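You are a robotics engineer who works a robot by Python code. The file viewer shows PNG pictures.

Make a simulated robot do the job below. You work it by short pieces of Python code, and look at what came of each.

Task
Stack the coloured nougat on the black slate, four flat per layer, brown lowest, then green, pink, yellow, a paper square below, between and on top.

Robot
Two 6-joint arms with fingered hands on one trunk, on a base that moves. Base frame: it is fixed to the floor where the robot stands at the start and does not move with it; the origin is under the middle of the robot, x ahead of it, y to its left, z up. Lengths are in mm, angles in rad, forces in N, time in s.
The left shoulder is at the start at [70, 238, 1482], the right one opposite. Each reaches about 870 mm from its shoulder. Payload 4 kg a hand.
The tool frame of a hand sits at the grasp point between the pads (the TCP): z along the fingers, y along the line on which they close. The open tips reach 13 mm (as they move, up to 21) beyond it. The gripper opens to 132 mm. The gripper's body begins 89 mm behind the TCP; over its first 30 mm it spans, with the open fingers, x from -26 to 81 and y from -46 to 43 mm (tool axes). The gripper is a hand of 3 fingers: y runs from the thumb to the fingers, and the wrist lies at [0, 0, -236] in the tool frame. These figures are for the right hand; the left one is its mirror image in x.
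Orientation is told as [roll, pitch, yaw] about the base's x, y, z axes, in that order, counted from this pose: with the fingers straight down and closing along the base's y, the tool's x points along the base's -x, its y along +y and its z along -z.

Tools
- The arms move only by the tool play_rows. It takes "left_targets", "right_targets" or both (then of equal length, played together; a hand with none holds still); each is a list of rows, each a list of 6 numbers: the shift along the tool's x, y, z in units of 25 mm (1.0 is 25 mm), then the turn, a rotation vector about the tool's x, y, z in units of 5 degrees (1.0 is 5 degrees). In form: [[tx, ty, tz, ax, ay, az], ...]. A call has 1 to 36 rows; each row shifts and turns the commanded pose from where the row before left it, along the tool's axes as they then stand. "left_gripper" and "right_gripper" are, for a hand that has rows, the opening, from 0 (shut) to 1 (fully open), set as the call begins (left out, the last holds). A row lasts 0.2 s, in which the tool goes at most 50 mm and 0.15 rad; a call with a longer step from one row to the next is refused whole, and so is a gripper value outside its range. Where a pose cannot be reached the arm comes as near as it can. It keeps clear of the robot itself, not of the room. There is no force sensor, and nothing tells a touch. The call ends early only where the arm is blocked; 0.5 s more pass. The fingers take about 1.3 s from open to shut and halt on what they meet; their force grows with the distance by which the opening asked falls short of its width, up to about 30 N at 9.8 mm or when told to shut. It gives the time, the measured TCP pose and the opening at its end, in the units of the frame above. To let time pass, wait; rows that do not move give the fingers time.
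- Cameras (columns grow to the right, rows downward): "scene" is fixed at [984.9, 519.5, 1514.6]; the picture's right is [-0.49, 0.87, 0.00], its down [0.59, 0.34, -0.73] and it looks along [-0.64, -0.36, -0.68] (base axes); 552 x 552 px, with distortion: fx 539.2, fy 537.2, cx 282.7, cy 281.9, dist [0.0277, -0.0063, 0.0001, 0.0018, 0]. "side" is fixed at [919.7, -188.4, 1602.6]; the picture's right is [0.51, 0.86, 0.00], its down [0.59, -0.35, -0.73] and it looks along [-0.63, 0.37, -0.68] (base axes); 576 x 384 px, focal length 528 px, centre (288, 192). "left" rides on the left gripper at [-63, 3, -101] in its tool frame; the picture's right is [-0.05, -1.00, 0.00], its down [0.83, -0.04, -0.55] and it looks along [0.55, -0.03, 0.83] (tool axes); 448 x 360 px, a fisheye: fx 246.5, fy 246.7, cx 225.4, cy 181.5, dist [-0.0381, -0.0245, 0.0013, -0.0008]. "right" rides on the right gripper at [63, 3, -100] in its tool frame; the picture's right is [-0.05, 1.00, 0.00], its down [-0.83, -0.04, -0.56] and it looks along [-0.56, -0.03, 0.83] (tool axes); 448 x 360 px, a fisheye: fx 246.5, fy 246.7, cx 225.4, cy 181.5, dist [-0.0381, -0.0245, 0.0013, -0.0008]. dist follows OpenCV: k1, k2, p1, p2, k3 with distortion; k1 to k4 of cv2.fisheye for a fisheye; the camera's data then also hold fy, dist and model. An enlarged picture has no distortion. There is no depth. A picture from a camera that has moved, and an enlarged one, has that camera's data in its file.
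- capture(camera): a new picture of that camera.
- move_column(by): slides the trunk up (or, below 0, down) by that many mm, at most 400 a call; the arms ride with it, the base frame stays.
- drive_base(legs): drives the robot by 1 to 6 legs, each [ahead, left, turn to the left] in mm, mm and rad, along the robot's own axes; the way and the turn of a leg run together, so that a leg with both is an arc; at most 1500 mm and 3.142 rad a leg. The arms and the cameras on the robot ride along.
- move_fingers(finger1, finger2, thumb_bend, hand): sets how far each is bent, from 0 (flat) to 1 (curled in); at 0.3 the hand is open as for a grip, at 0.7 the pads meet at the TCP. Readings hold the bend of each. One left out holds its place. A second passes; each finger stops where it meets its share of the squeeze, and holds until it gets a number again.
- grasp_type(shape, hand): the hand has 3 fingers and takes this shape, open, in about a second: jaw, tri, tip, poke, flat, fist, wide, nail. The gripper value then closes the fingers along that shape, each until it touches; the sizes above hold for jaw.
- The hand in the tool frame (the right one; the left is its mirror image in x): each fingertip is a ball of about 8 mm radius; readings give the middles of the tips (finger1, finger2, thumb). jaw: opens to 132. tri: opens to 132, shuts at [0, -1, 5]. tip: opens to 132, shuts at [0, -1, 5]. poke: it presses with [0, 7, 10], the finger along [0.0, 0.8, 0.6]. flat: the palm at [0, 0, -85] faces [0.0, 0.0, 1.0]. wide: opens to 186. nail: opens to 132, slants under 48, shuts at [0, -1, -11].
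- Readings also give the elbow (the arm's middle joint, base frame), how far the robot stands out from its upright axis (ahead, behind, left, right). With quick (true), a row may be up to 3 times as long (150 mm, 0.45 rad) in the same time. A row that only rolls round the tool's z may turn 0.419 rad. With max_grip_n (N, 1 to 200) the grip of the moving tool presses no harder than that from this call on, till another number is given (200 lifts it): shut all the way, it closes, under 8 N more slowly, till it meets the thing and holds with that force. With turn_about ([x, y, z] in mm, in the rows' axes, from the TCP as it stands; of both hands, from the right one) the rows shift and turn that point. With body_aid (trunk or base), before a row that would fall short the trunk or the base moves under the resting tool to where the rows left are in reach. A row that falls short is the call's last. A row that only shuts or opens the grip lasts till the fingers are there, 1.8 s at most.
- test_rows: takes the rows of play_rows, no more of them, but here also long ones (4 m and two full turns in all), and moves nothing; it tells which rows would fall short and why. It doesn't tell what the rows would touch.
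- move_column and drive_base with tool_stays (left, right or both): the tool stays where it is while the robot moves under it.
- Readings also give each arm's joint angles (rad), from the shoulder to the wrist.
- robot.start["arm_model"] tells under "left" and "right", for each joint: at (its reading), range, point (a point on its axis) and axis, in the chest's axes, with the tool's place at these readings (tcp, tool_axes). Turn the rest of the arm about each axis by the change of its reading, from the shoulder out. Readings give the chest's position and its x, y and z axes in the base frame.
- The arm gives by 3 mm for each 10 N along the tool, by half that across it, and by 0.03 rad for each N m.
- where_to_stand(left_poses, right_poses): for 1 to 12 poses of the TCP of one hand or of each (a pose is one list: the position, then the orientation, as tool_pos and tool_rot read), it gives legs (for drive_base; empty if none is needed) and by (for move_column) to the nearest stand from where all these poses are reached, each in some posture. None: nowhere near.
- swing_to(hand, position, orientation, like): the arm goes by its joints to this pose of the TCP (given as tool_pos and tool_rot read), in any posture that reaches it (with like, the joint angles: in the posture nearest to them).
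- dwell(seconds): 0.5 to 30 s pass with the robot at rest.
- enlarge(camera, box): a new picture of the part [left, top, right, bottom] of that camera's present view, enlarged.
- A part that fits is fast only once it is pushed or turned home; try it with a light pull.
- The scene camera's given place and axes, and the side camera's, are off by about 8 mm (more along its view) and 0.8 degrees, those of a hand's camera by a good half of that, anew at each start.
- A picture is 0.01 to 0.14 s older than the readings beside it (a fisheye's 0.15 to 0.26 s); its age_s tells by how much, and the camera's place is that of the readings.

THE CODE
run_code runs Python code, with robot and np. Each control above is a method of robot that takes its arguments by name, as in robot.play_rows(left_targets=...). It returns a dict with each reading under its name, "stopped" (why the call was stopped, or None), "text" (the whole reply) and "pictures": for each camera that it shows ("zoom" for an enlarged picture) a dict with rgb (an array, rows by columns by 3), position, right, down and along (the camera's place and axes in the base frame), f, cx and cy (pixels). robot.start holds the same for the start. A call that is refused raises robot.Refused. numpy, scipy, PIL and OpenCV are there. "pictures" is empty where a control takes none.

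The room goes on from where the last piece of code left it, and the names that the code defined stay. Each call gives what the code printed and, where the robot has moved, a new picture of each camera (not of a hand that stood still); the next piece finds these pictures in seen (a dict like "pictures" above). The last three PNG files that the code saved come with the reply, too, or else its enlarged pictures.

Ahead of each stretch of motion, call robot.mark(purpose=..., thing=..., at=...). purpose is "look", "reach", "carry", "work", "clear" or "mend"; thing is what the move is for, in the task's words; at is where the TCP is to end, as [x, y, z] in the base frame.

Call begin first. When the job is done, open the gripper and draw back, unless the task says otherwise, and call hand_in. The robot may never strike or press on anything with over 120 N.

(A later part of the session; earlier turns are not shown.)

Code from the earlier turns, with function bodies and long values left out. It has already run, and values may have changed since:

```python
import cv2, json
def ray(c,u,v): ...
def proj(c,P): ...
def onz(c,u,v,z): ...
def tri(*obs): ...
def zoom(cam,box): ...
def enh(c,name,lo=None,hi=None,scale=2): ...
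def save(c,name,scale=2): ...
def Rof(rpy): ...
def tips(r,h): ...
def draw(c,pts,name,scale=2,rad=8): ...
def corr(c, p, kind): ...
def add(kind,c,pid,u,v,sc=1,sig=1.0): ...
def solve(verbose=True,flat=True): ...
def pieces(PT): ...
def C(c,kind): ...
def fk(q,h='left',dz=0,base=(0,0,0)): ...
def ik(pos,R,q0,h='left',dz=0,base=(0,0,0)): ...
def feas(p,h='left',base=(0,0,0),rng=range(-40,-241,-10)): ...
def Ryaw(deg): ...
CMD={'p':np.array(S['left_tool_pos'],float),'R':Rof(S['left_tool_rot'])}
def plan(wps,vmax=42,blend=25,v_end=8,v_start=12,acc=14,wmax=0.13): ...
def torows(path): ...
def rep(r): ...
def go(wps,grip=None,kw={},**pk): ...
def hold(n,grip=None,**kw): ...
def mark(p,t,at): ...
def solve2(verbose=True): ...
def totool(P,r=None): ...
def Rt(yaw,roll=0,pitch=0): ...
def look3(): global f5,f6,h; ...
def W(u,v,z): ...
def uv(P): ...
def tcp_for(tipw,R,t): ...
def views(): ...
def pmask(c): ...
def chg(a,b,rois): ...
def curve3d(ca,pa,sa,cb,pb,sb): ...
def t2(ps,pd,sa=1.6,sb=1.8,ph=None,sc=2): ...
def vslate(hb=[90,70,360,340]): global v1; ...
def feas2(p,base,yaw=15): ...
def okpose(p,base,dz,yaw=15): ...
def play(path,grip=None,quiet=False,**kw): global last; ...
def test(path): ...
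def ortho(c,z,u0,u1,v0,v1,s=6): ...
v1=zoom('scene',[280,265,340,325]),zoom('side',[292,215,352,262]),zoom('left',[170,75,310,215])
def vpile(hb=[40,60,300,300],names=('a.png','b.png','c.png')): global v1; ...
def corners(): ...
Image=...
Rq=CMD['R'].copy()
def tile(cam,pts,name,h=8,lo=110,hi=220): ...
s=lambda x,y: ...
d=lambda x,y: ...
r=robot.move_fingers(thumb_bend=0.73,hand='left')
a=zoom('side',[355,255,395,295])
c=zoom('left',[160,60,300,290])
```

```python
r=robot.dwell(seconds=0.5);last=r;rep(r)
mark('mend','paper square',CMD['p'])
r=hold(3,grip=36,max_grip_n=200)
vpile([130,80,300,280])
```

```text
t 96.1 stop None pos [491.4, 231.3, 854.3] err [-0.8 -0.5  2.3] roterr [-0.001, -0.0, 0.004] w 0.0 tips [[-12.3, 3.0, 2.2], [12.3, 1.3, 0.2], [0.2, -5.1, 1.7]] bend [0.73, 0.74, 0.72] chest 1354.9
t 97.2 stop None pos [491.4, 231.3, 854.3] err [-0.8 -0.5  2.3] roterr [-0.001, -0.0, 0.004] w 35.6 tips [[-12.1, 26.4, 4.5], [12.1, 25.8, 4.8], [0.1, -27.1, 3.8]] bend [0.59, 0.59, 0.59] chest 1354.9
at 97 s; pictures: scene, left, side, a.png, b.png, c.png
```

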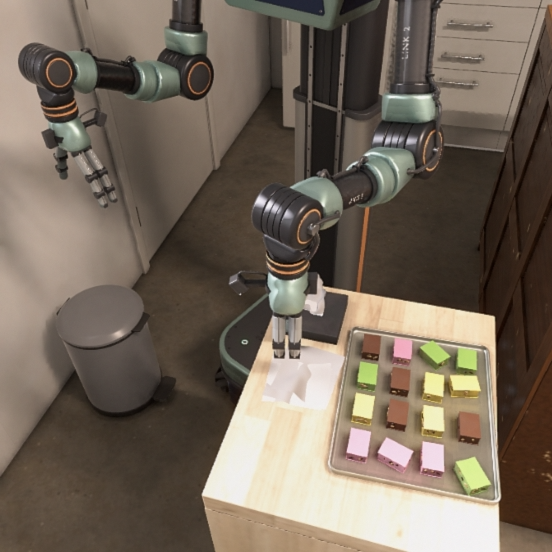

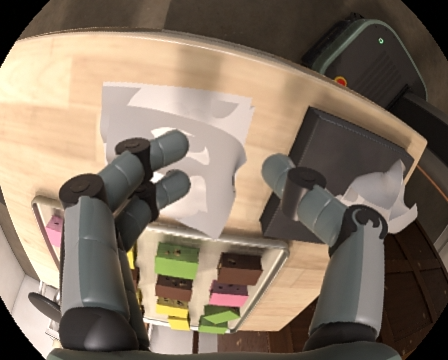

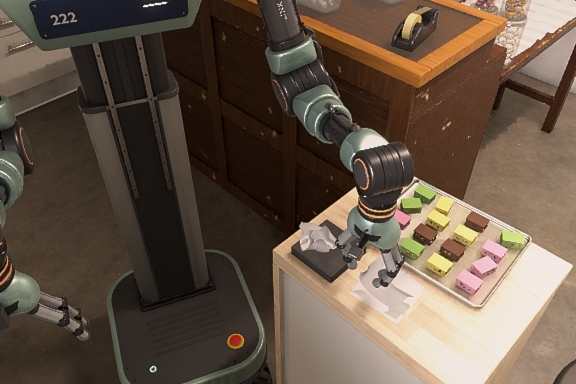

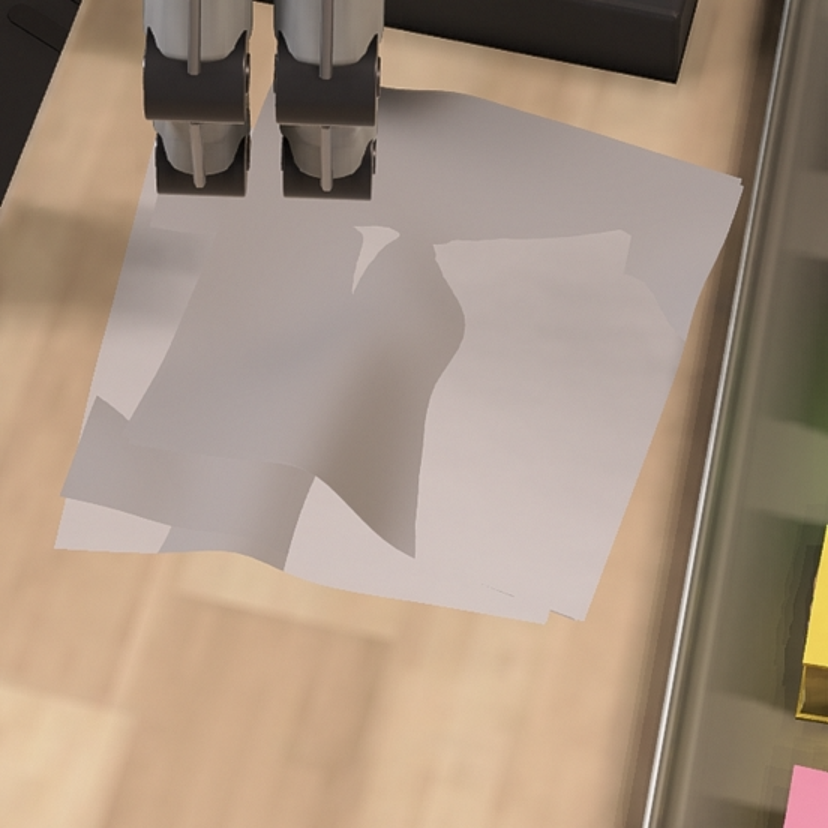

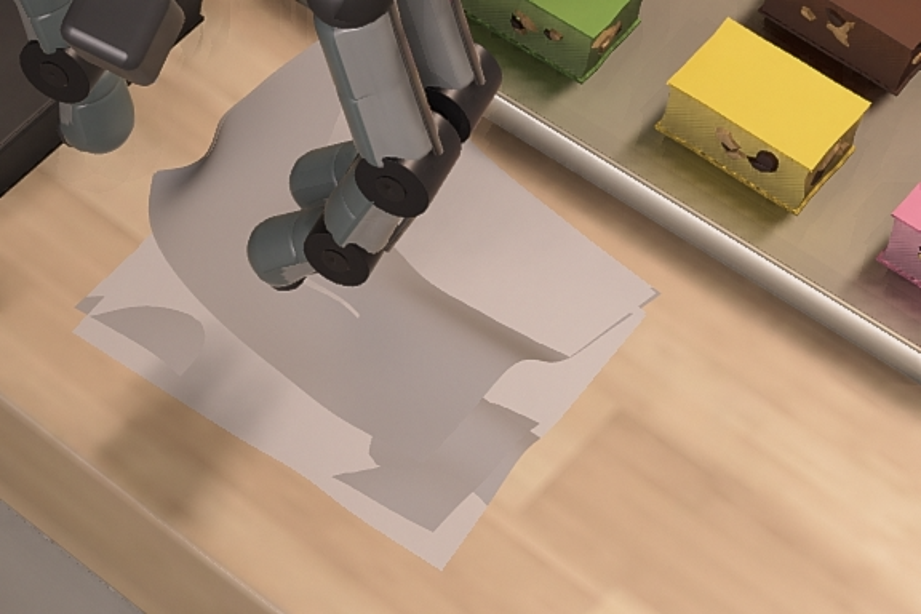

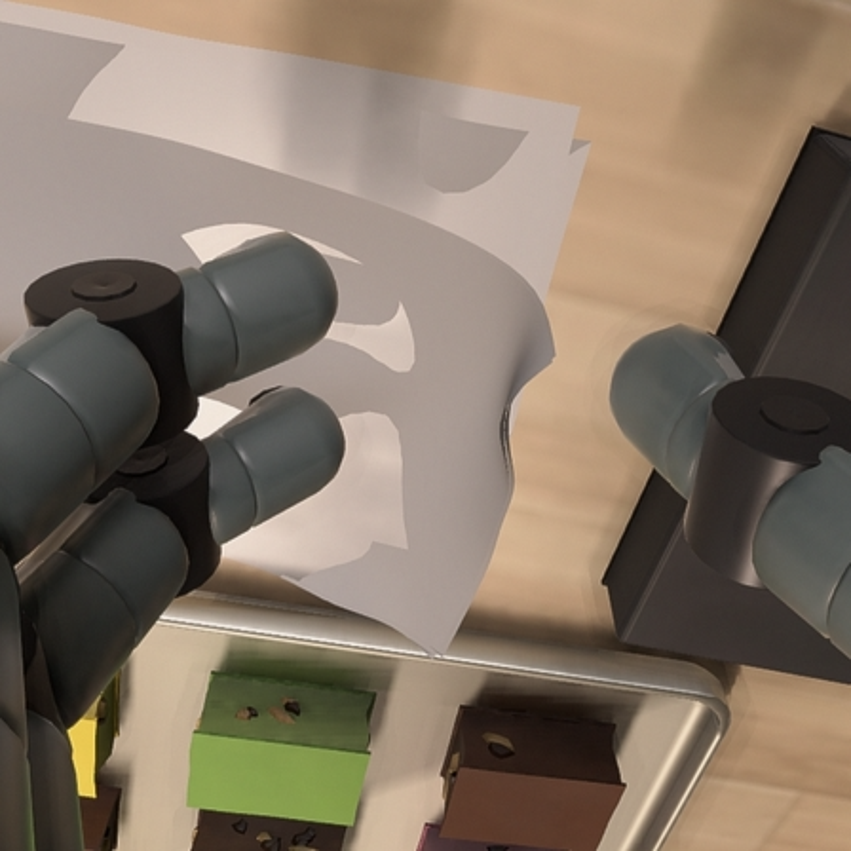

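```python
t2(None,(153,172),1.5,1.6,(555,357),1.9)
t2((741,181),None,1.5,1.6,(440,655),1.9)
t2((583,620),(660,293),1.5,1.6)
t2((62,495),(433,532),1.5,1.6)
t2((55,548),(443,570),1.5,1.6)
t2(None,(73,330),1.5,1.6,(580,107),1.9)
t2(None,(76,306),1.5,1.6,(591,142),1.9)
a=zoom('side',[355,255,390,290]); enh(a,'a.png',90,215,1.7)
c=zoom('left',[215,130,265,200]); enh(c,'c.png',60,220,2)
```

```text
[-62.  -19.9 842.6] [np.float64(0.9), np.float64(0.9)]
[-67.9  72.8 814.7] [np.float64(1.2), np.float64(1.2)]
[ 29.7  63.1 803.4] [np.float64(0.3), np.float64(0.3)]
[ 33.3 -34.8 811.7] [np.float64(0.2), np.float64(0.2)]
[ 38.1 -35.  801.6] [np.float64(0.1), np.float64(0.1)]
[-62.  -44.3 803.9] [np.float64(1.0), np.float64(1.0)]
[-64.9 -40.1 806.6] [np.float64(0.9), np.float64(0.9)]
at 97 s; pictures: a.png, c.png
```

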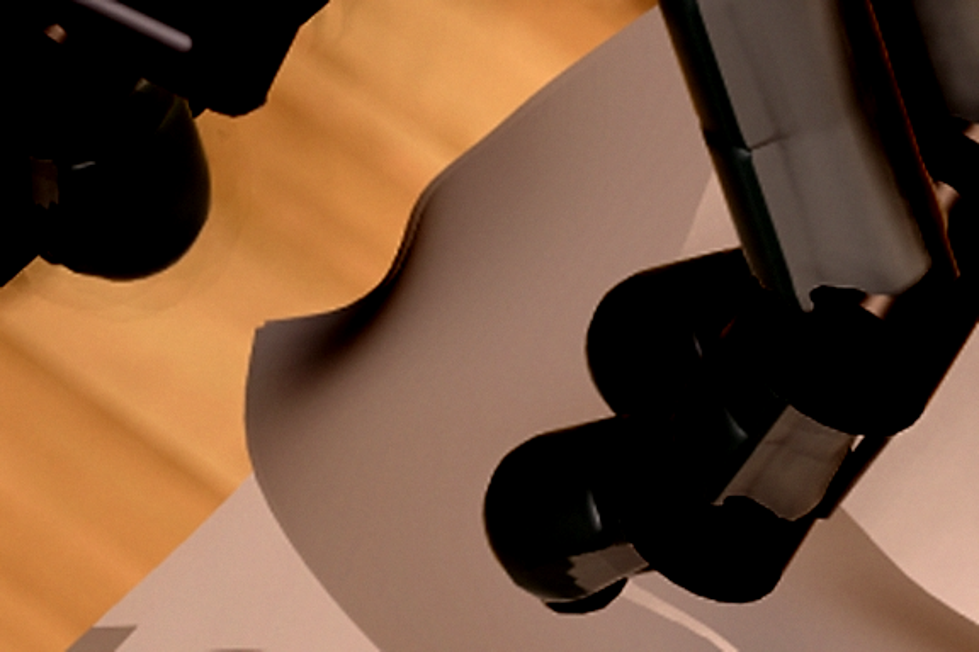

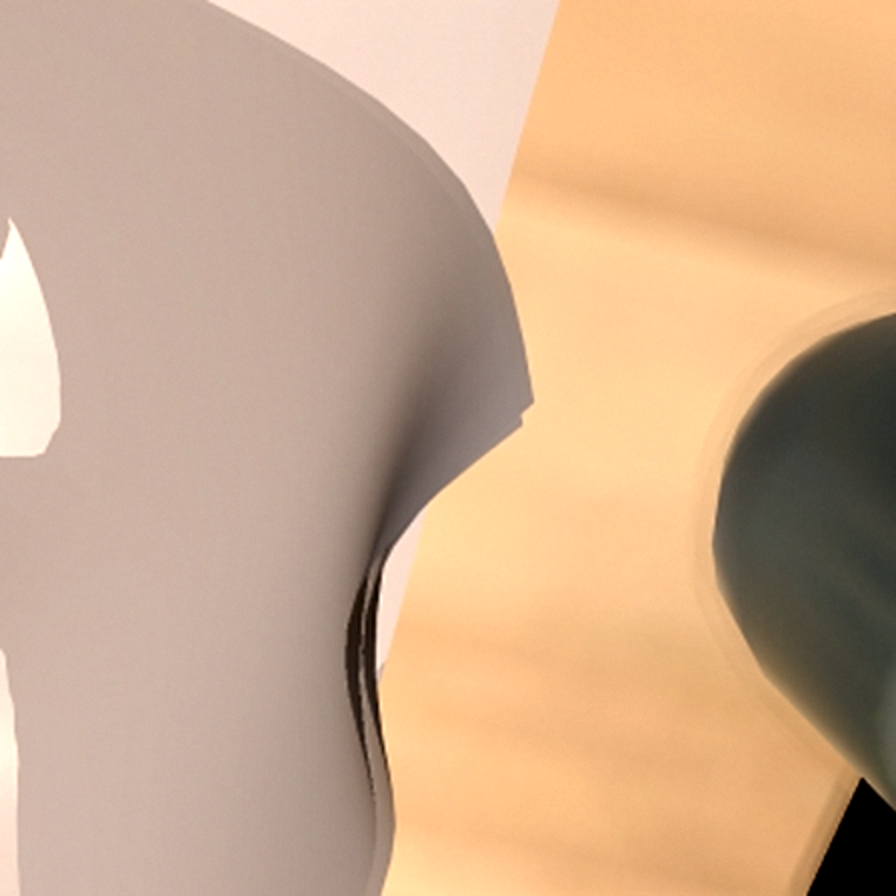

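```python
ca,cb=C(v1[1],'side'),C(v1[2],'left')
print('near edge')
curve3d(ca,[(153,172),(175,168),(195,163),(210,150),(218,130),(235,105),(270,77),(315,42)],1.6,cb,[(555,357),(530,378),(515,398),(508,420),(509,450),(513,480),(507,515),(490,555),(465,605),(440,655)],1.9)
print('right edge')
curve3d(ca,[(149,200),(153,230),(165,255),(190,290),(230,333),(280,378),(330,413),(370,435)],1.6,cb,[(555,357),(550,325),(540,298),(520,272),(490,250),(440,222),(380,200),(300,172),(200,145),(70,120)],1.9)
```

```text
near edge
(153, 172) [555. 357.] [-62.  -19.9 842.6] 0.9
(175, 168) [536.2 372.8] [-59.7 -16.  842.4] 0.0
(195, 163) [514.9 398.4] [-58.8  -9.2 838.9] 0.0
(210, 150) [508.4 431.1] [-60.4  -0.9 834.8] 0.0
(218, 130) [510.9 464.5] [-62.3   4.4 836. ] 0.0
(235, 105) [508.  509.4] [-64.8  14.3 834.5] 0.0
(270, 77) [485.2 564.7] [-64.7  28.  833.3] 0.0
(315, 42) [452.  630.9] [-62.3  42.2 836.4] 0.0
right edge
(149, 200) [541.  300.8] [-57.4 -27.6 843.1] 0.6
(153, 230) [540.4 299.2] [-63.  -15.5 815.2] 0.4
(165, 255) [551.7 335.8] [-80.7  19.5 755.5] 0.0
(190, 290) [456.7 231.4] [-46.4 -22.5 814. ] 0.0
(230, 333) [380.6 200.2] [-33.6 -22.9 809.7] 0.0
(280, 378) [286.6 168.4] [-18.  -23.5 807.9] 0.0
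(330, 413) [191.3 143.3] [ -3.3 -24.2 809.5] 0.0
(370, 435) [113.  128.3] [  7.8 -24.3 812.2] 0.1
at 97 s; pictures: none, as the robot has not moved
```

```python
tg=W(-64,-6,826.5)
mark('mend','paper square',tg)
r=go([(W(-62,-8,848),Rq),(tg,Rq)],vmax=14,v_end=5,blend=8)
print([uv(t) for t in tips(r,'left')])
vpile([130,80,300,280])
```

```text
t 98.3 stop None pos [477.9, 236.4, 825.9] err [ 1.8 -1.5 -0.6] roterr [-0.001, -0.0, 0.004] w 36.0 tips [[-12.1, 26.4, 4.5], [12.1, 25.8, 4.8], [0.1, -27.1, 3.8]] bend [0.59, 0.59, 0.59] chest 1354.9
[array([-34.3, -14.2, 821.4]), array([-40. ,   9.3, 821.1]), array([-89.2, -13.6, 822.1])]
at 98 s; pictures: scene, left, side, a.png, b.png, c.png
```

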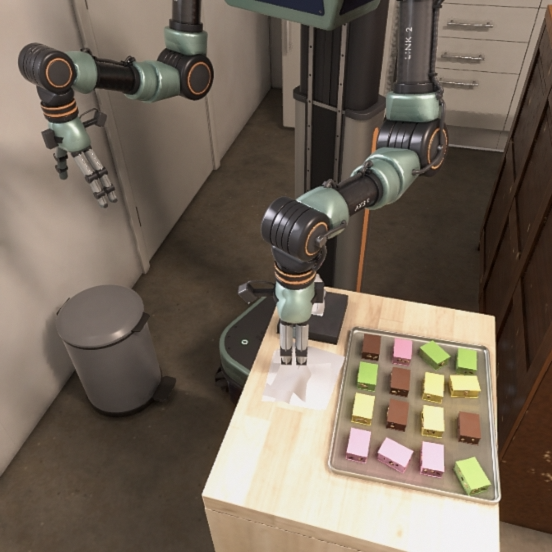

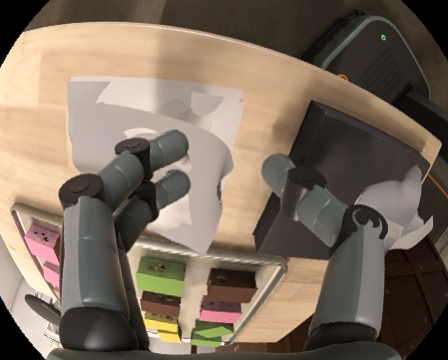

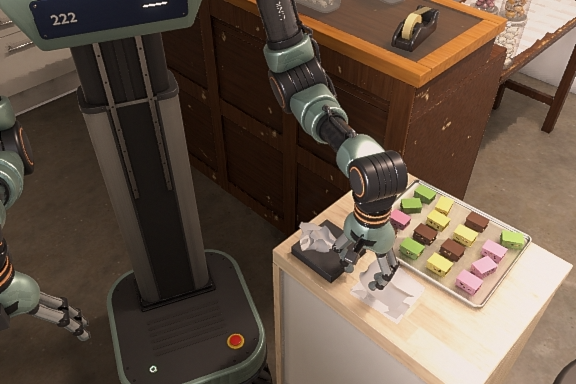

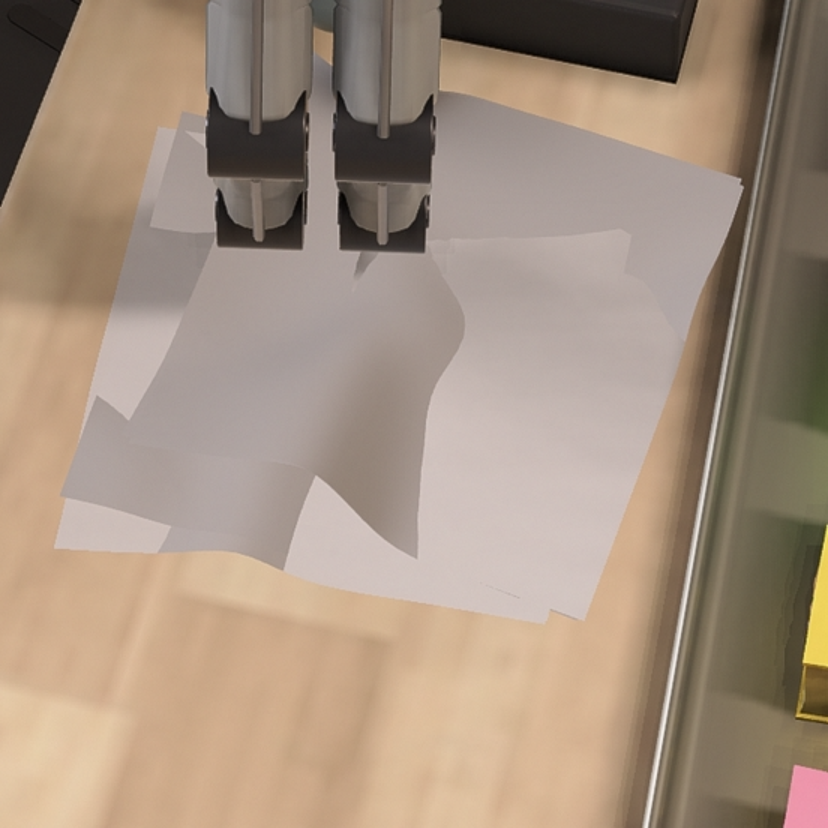

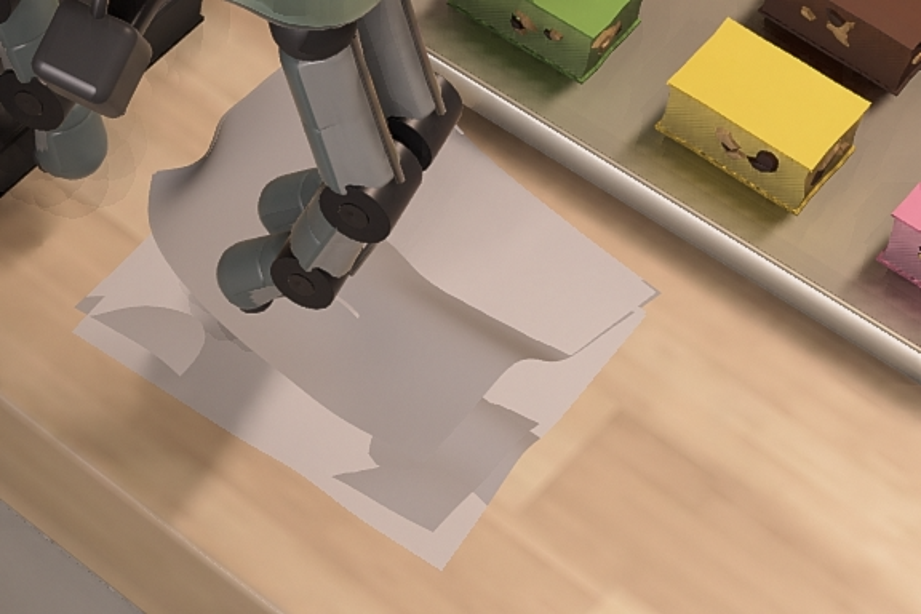

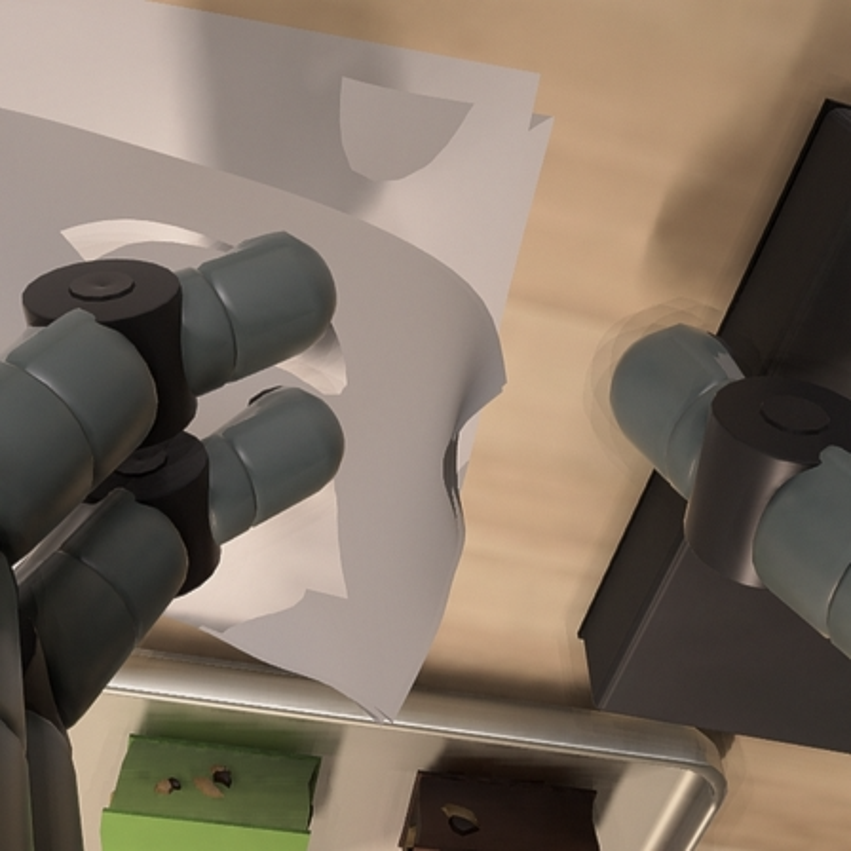

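```python
r=robot.move_fingers(thumb_bend=0.77,finger1=0.69,finger2=0.69,hand='left');last=r;rep(r)
tg=W(-60,-8,846)
mark('mend','paper square',tg)
r=go([(tg,Rq)],vmax=12,v_end=5,v_start=6,kw=dict(max_grip_n=10))
vpile([130,80,300,280])
```

```text
t 99.2 stop None pos [477.2, 236.5, 826.1] err [ 1.1 -1.4 -0.4] roterr [-0.001, -0.0, 0.004] w 2.5 tips [[-11.9, 11.5, 5.9], [11.5, 11.5, 5.7], [-0.5, 0.9, -1.3]] bend [0.68, 0.68, 0.76] chest 1354.9
t 100.5 stop None pos [482.8, 236.4, 845.3] err [ 2.3 -0.6 -0.7] roterr [-0.003, -0.001, 0.004] w 2.4 tips [[-11.9, 11.5, 5.9], [11.5, 11.5, 5.7], [-0.5, 0.9, -1.3]] bend [0.68, 0.68, 0.76] chest 1354.9
at 101 s; pictures: scene, left, side, a.png, b.png, c.png
```

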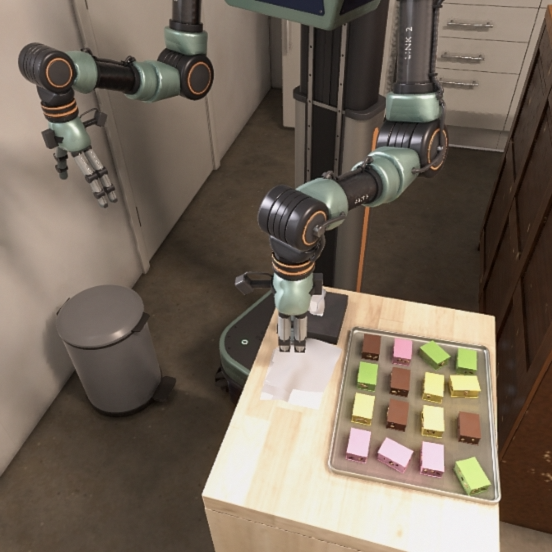

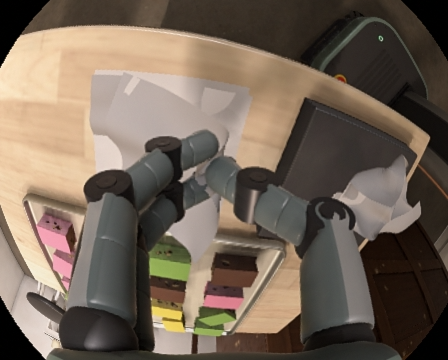

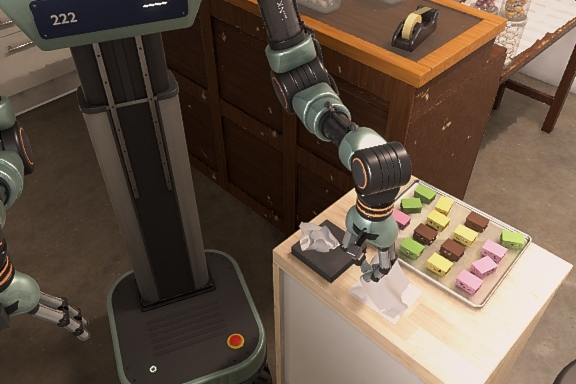

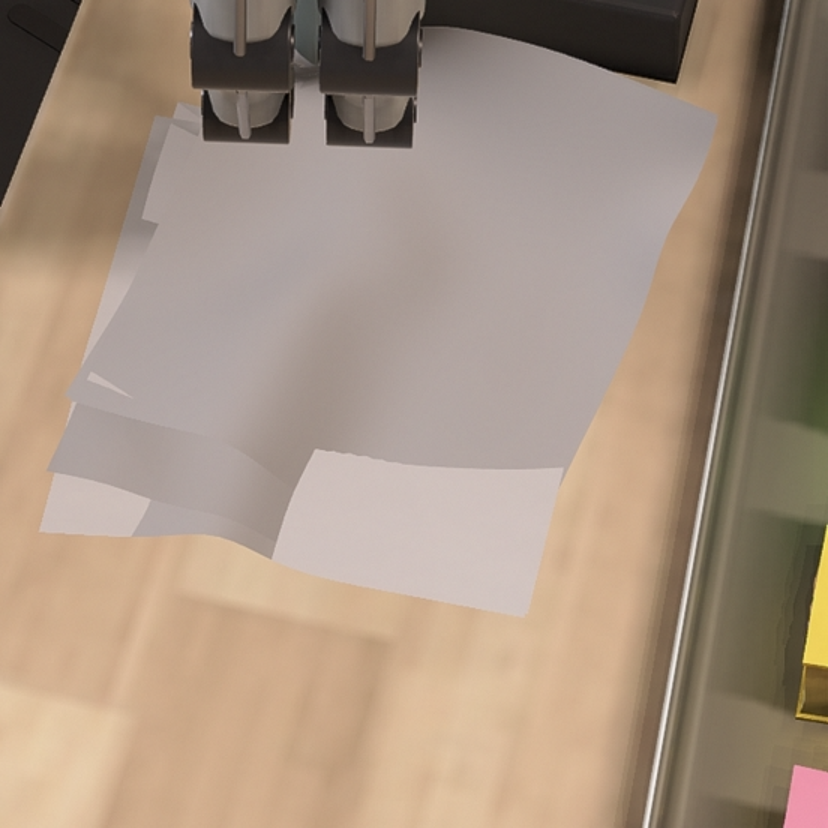

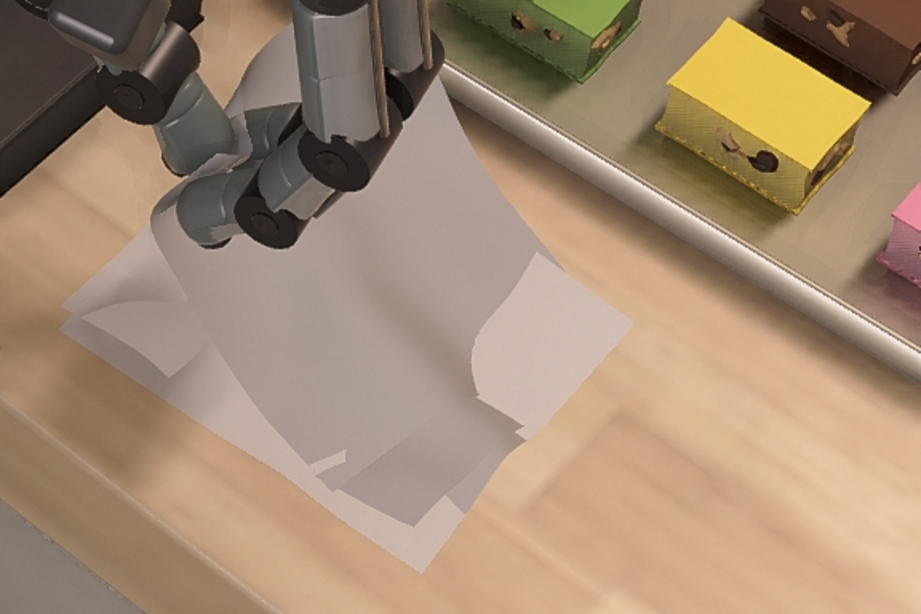

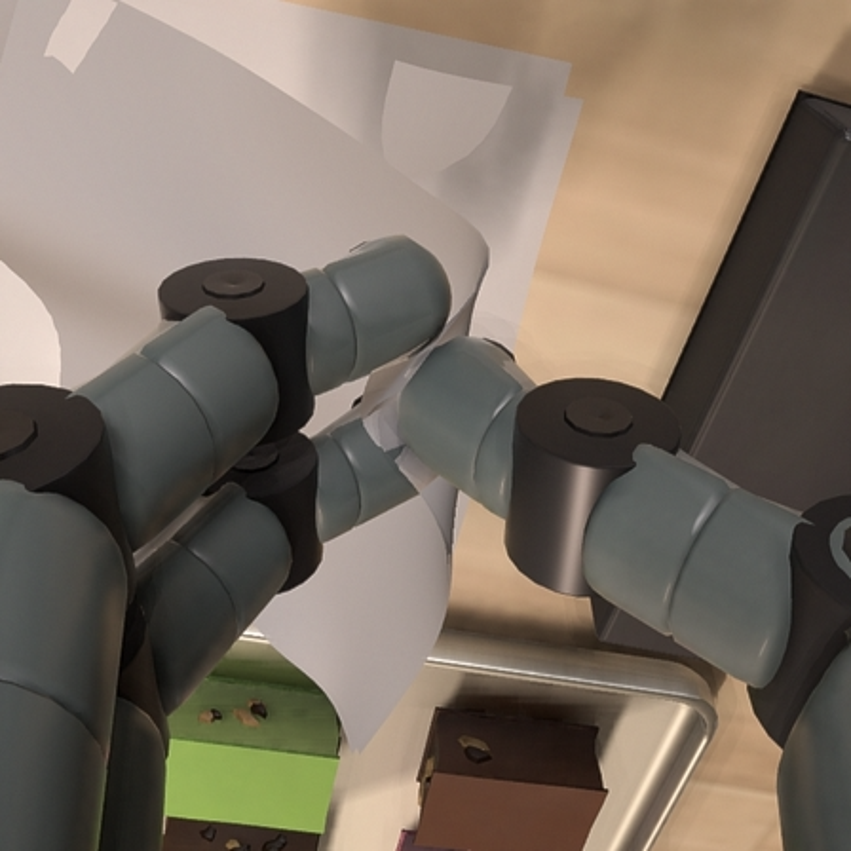

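```python
c0=zoom('left',[180,135,240,195]); enh(c0,'a.png',40,220,2)
mark('work','paper square',CMD['p'])
r=robot.move_fingers(finger1=0.79,finger2=0.79,hand='left');last=r;rep(r)
c1=zoom('left',[180,135,240,195]); enh(c1,'b.png',40,220,2)
c=zoom('scene',[255,335,355,435]); save(c,'c.png',1.5)
```

```text
t 104.4 stop None pos [482.5, 236.6, 845.1] err [ 2.  -0.4 -0.9] roterr [-0.001, -0.0, 0.004] w 0.8 tips [[-12.4, 9.5, 4.8], [11.9, 8.6, 5.0], [-0.2, 0.1, -0.4]] bend [0.7, 0.7, 0.74] chest 1354.9
at 105 s; pictures: scene, side, a.png, b.png, c.png
```

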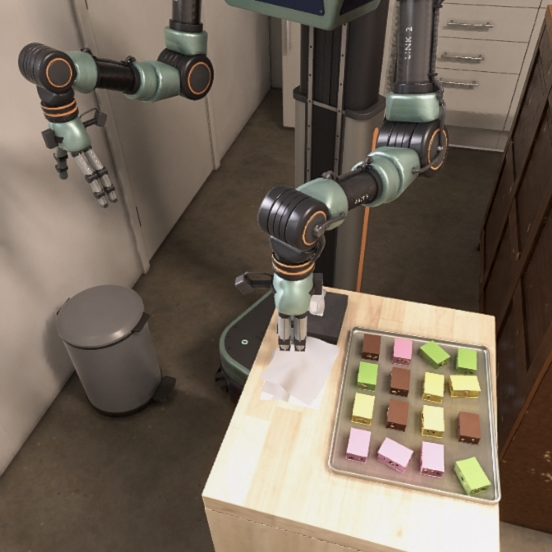

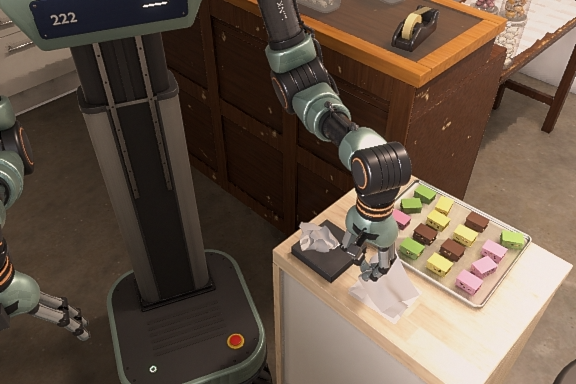

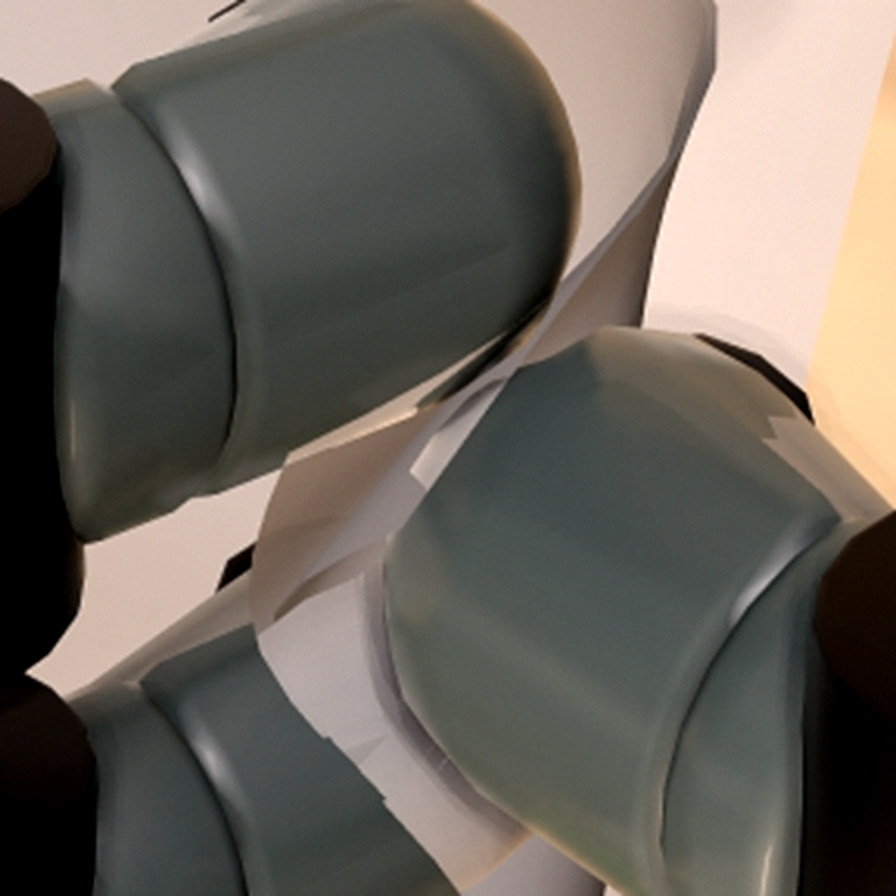

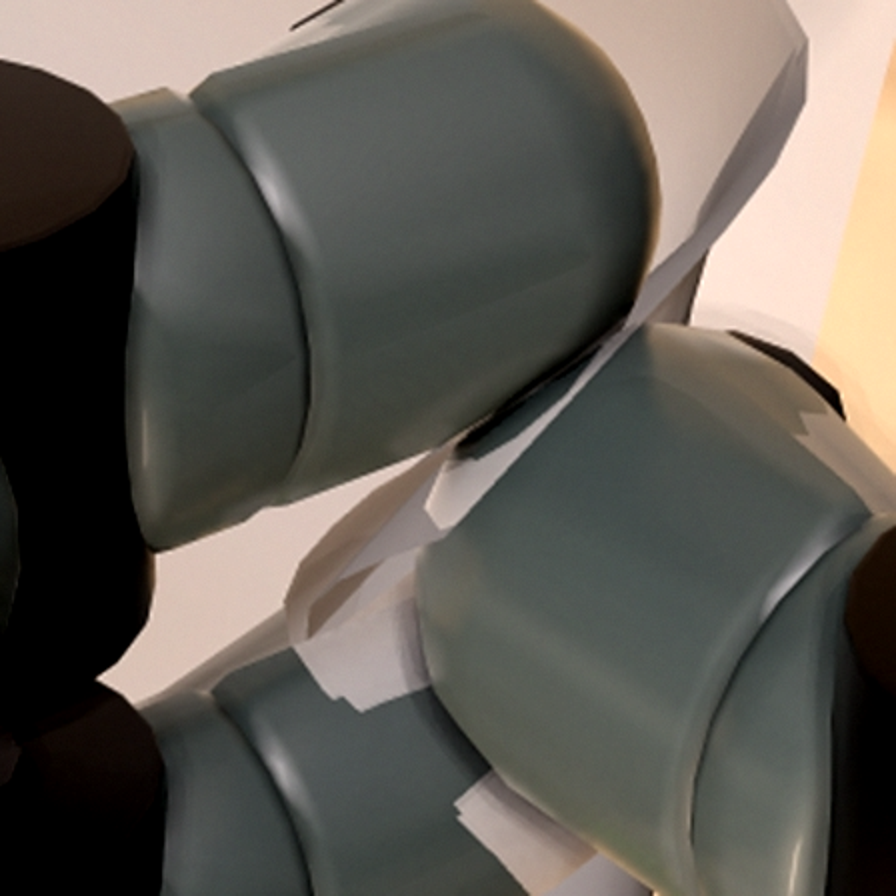

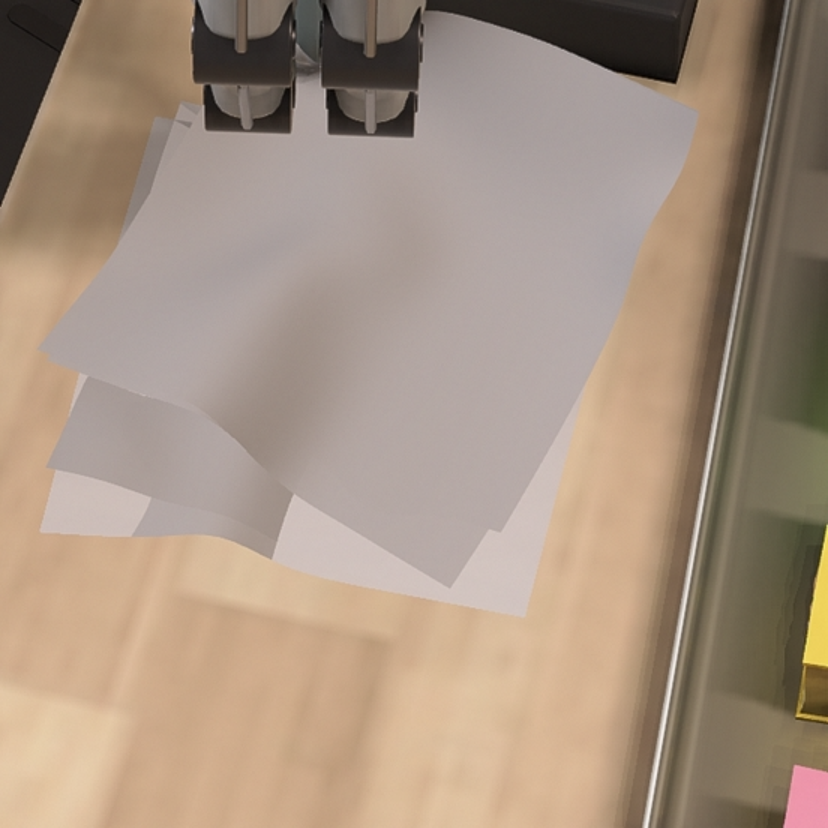

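```python
for b in (0.75,0.73):
    r=robot.move_fingers(thumb_bend=b,hand='left');last=r;rep(r)
c1=zoom('left',[190,130,260,200]); enh(c1,'a.png',40,220,2)
c=zoom('side',[345,250,455,330]); save(c,'b.png',1.6)
c=zoom('scene',[255,335,355,435]); save(c,'c.png',1.5)
```

```text
t 105.6 stop None pos [482.5, 236.6, 845.1] err [ 2.  -0.4 -0.9] roterr [-0.001, -0.0, 0.004] w 0.2 tips [[-12.5, 7.3, 5.1], [11.8, 6.9, 4.5], [0.1, -1.9, 0.3]] bend [0.7, 0.7, 0.74] chest 1354.9
t 106.5 stop None pos [482.5, 236.6, 845.1] err [ 2.  -0.4 -0.9] roterr [-0.001, -0.0, 0.004] w 0.3 tips [[-12.0, 4.7, 4.3], [12.4, 5.7, 3.8], [-0.1, -5.0, 2.3]] bend [0.71, 0.71, 0.71] chest 1354.9
at 108 s; pictures: scene, side, a.png, b.png, c.png
```

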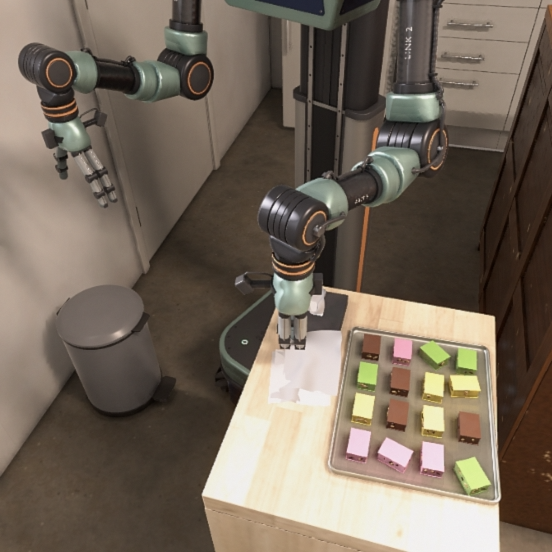

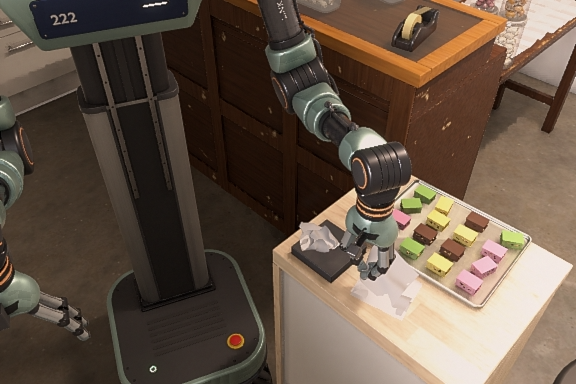

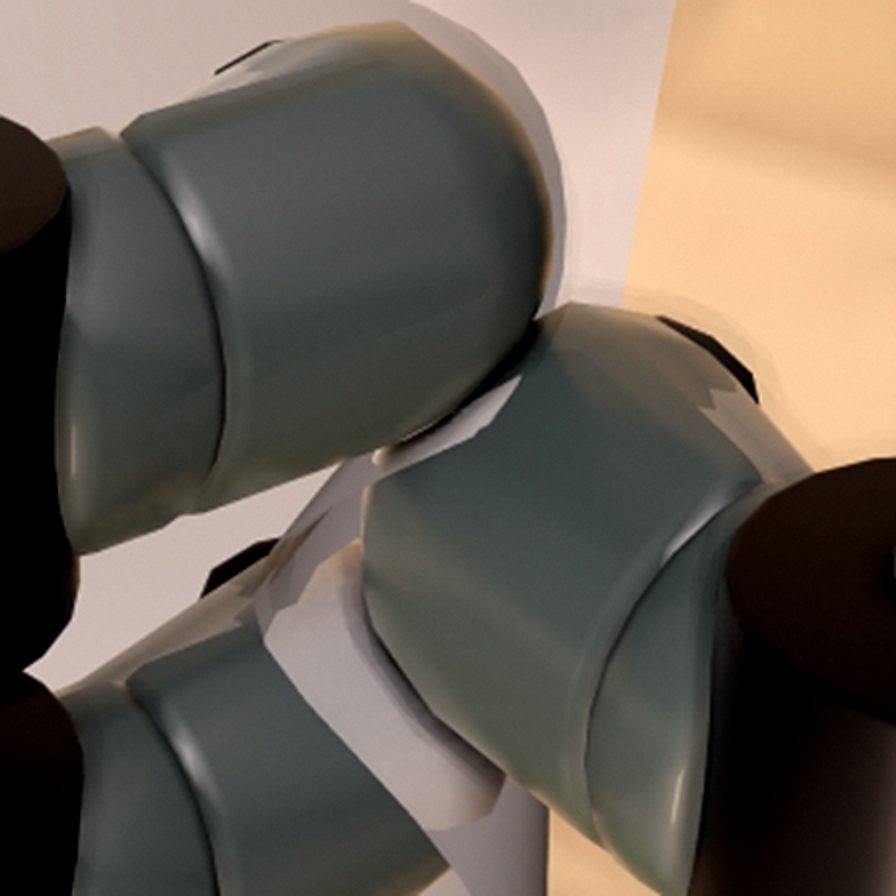

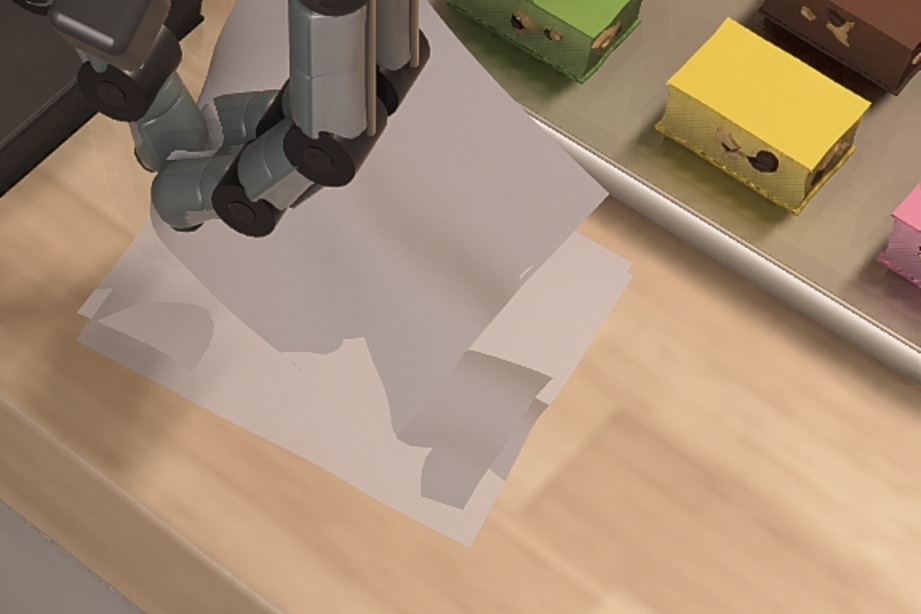

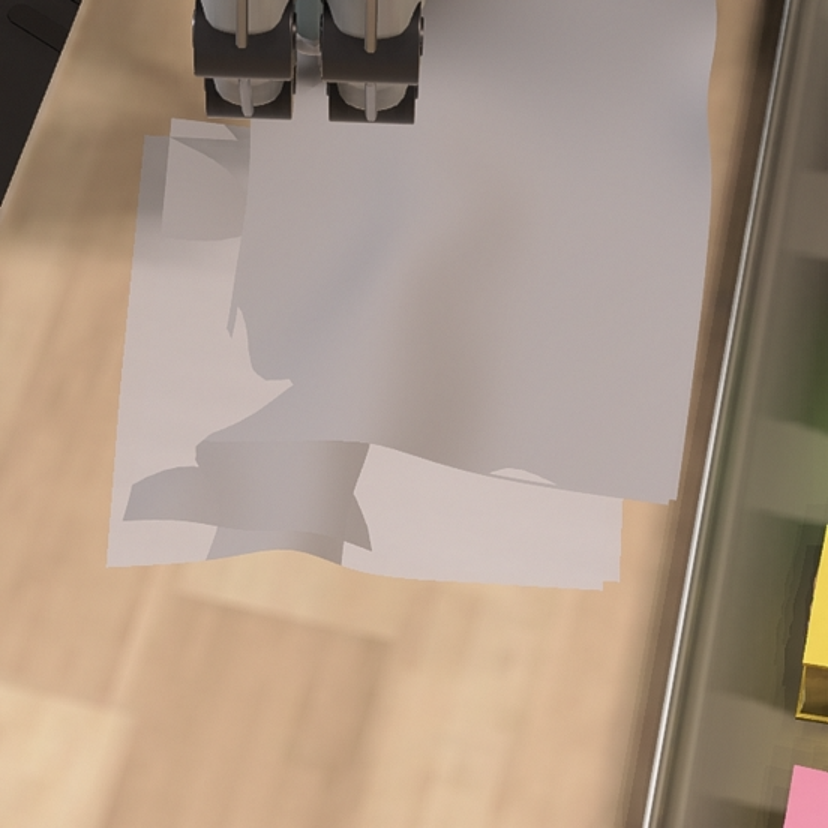

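```python
v1=zoom('scene',[275,300,365,410]),zoom('side',[345,240,455,330]),zoom('left',[60,40,320,320])
save(v1[0],'a.png',1.5);save(v1[2],'c.png',1.9)
z=zoom('side',[285,210,345,270]);save(z,'b.png',1.8)
```

```text
at 112 s; pictures: a.png, c.png, b.png
```

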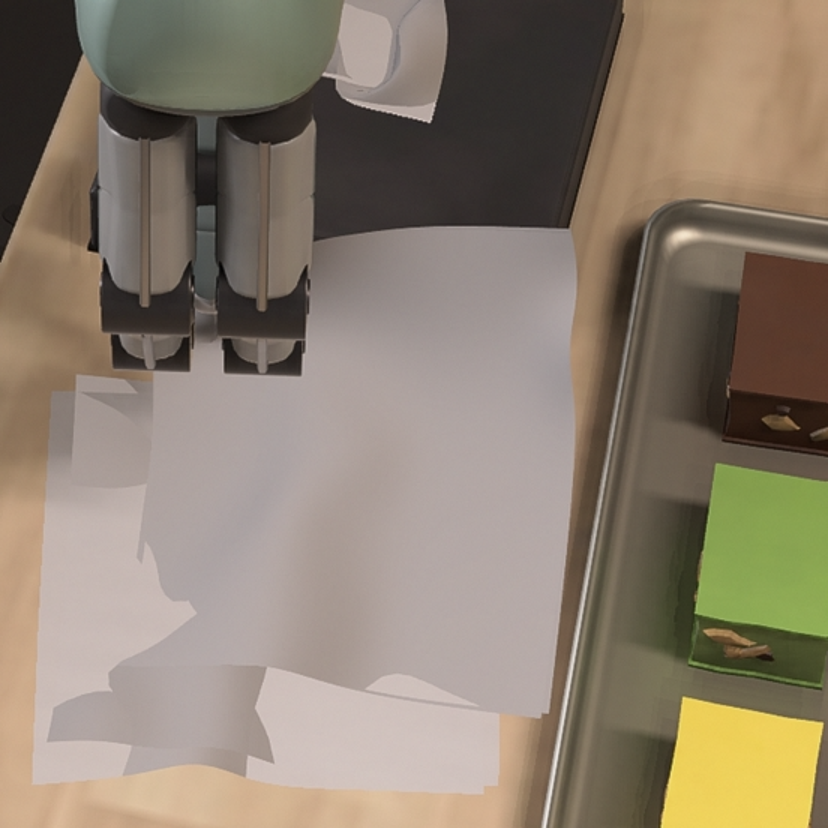

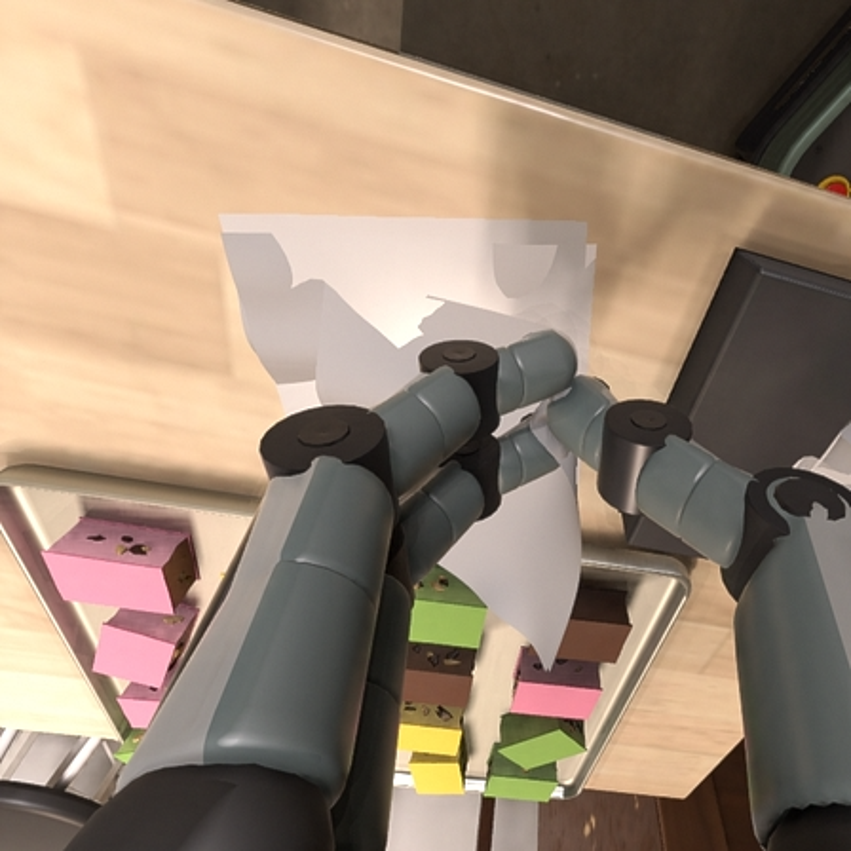

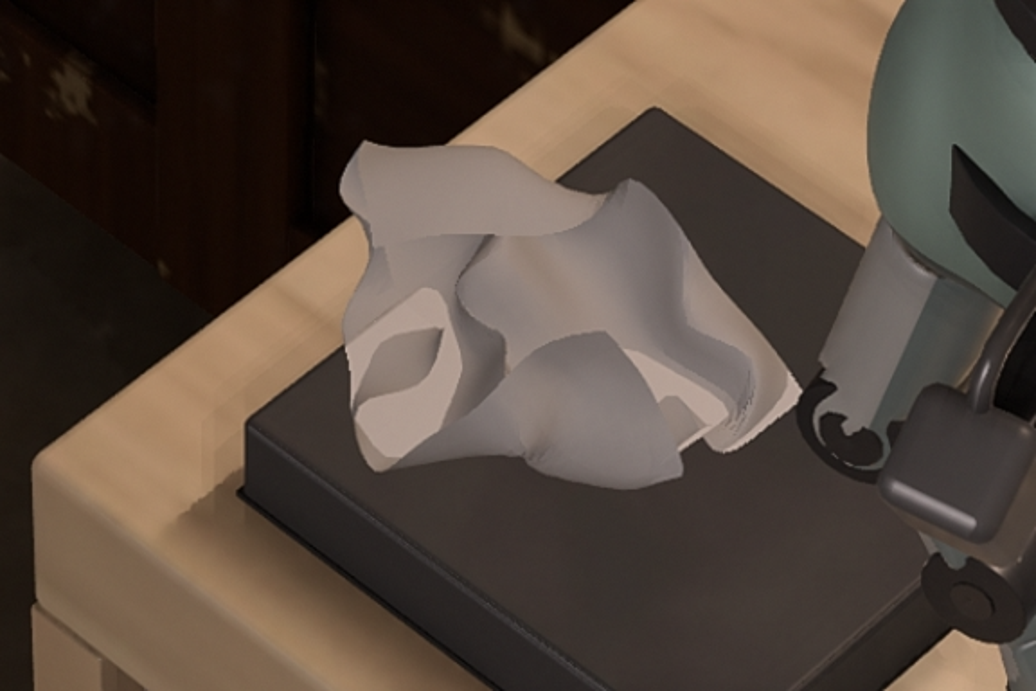

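```python
v1=zoom('scene',[275,315,365,405]),zoom('side',[345,235,455,315]),zoom('left',[60,40,320,320])
save(v1[0],'a.png',1.5);save(v1[1],'b.png',1.6)
z=zoom('scene',[318,378,348,408]);enh(z,'c.png',110,220,1.5)
print(uv(np.array(last['left_tool_pos'])))
```

```text
[-58.2  -8.9 845.1]
at 112 s; pictures: a.png, b.png, c.png
```

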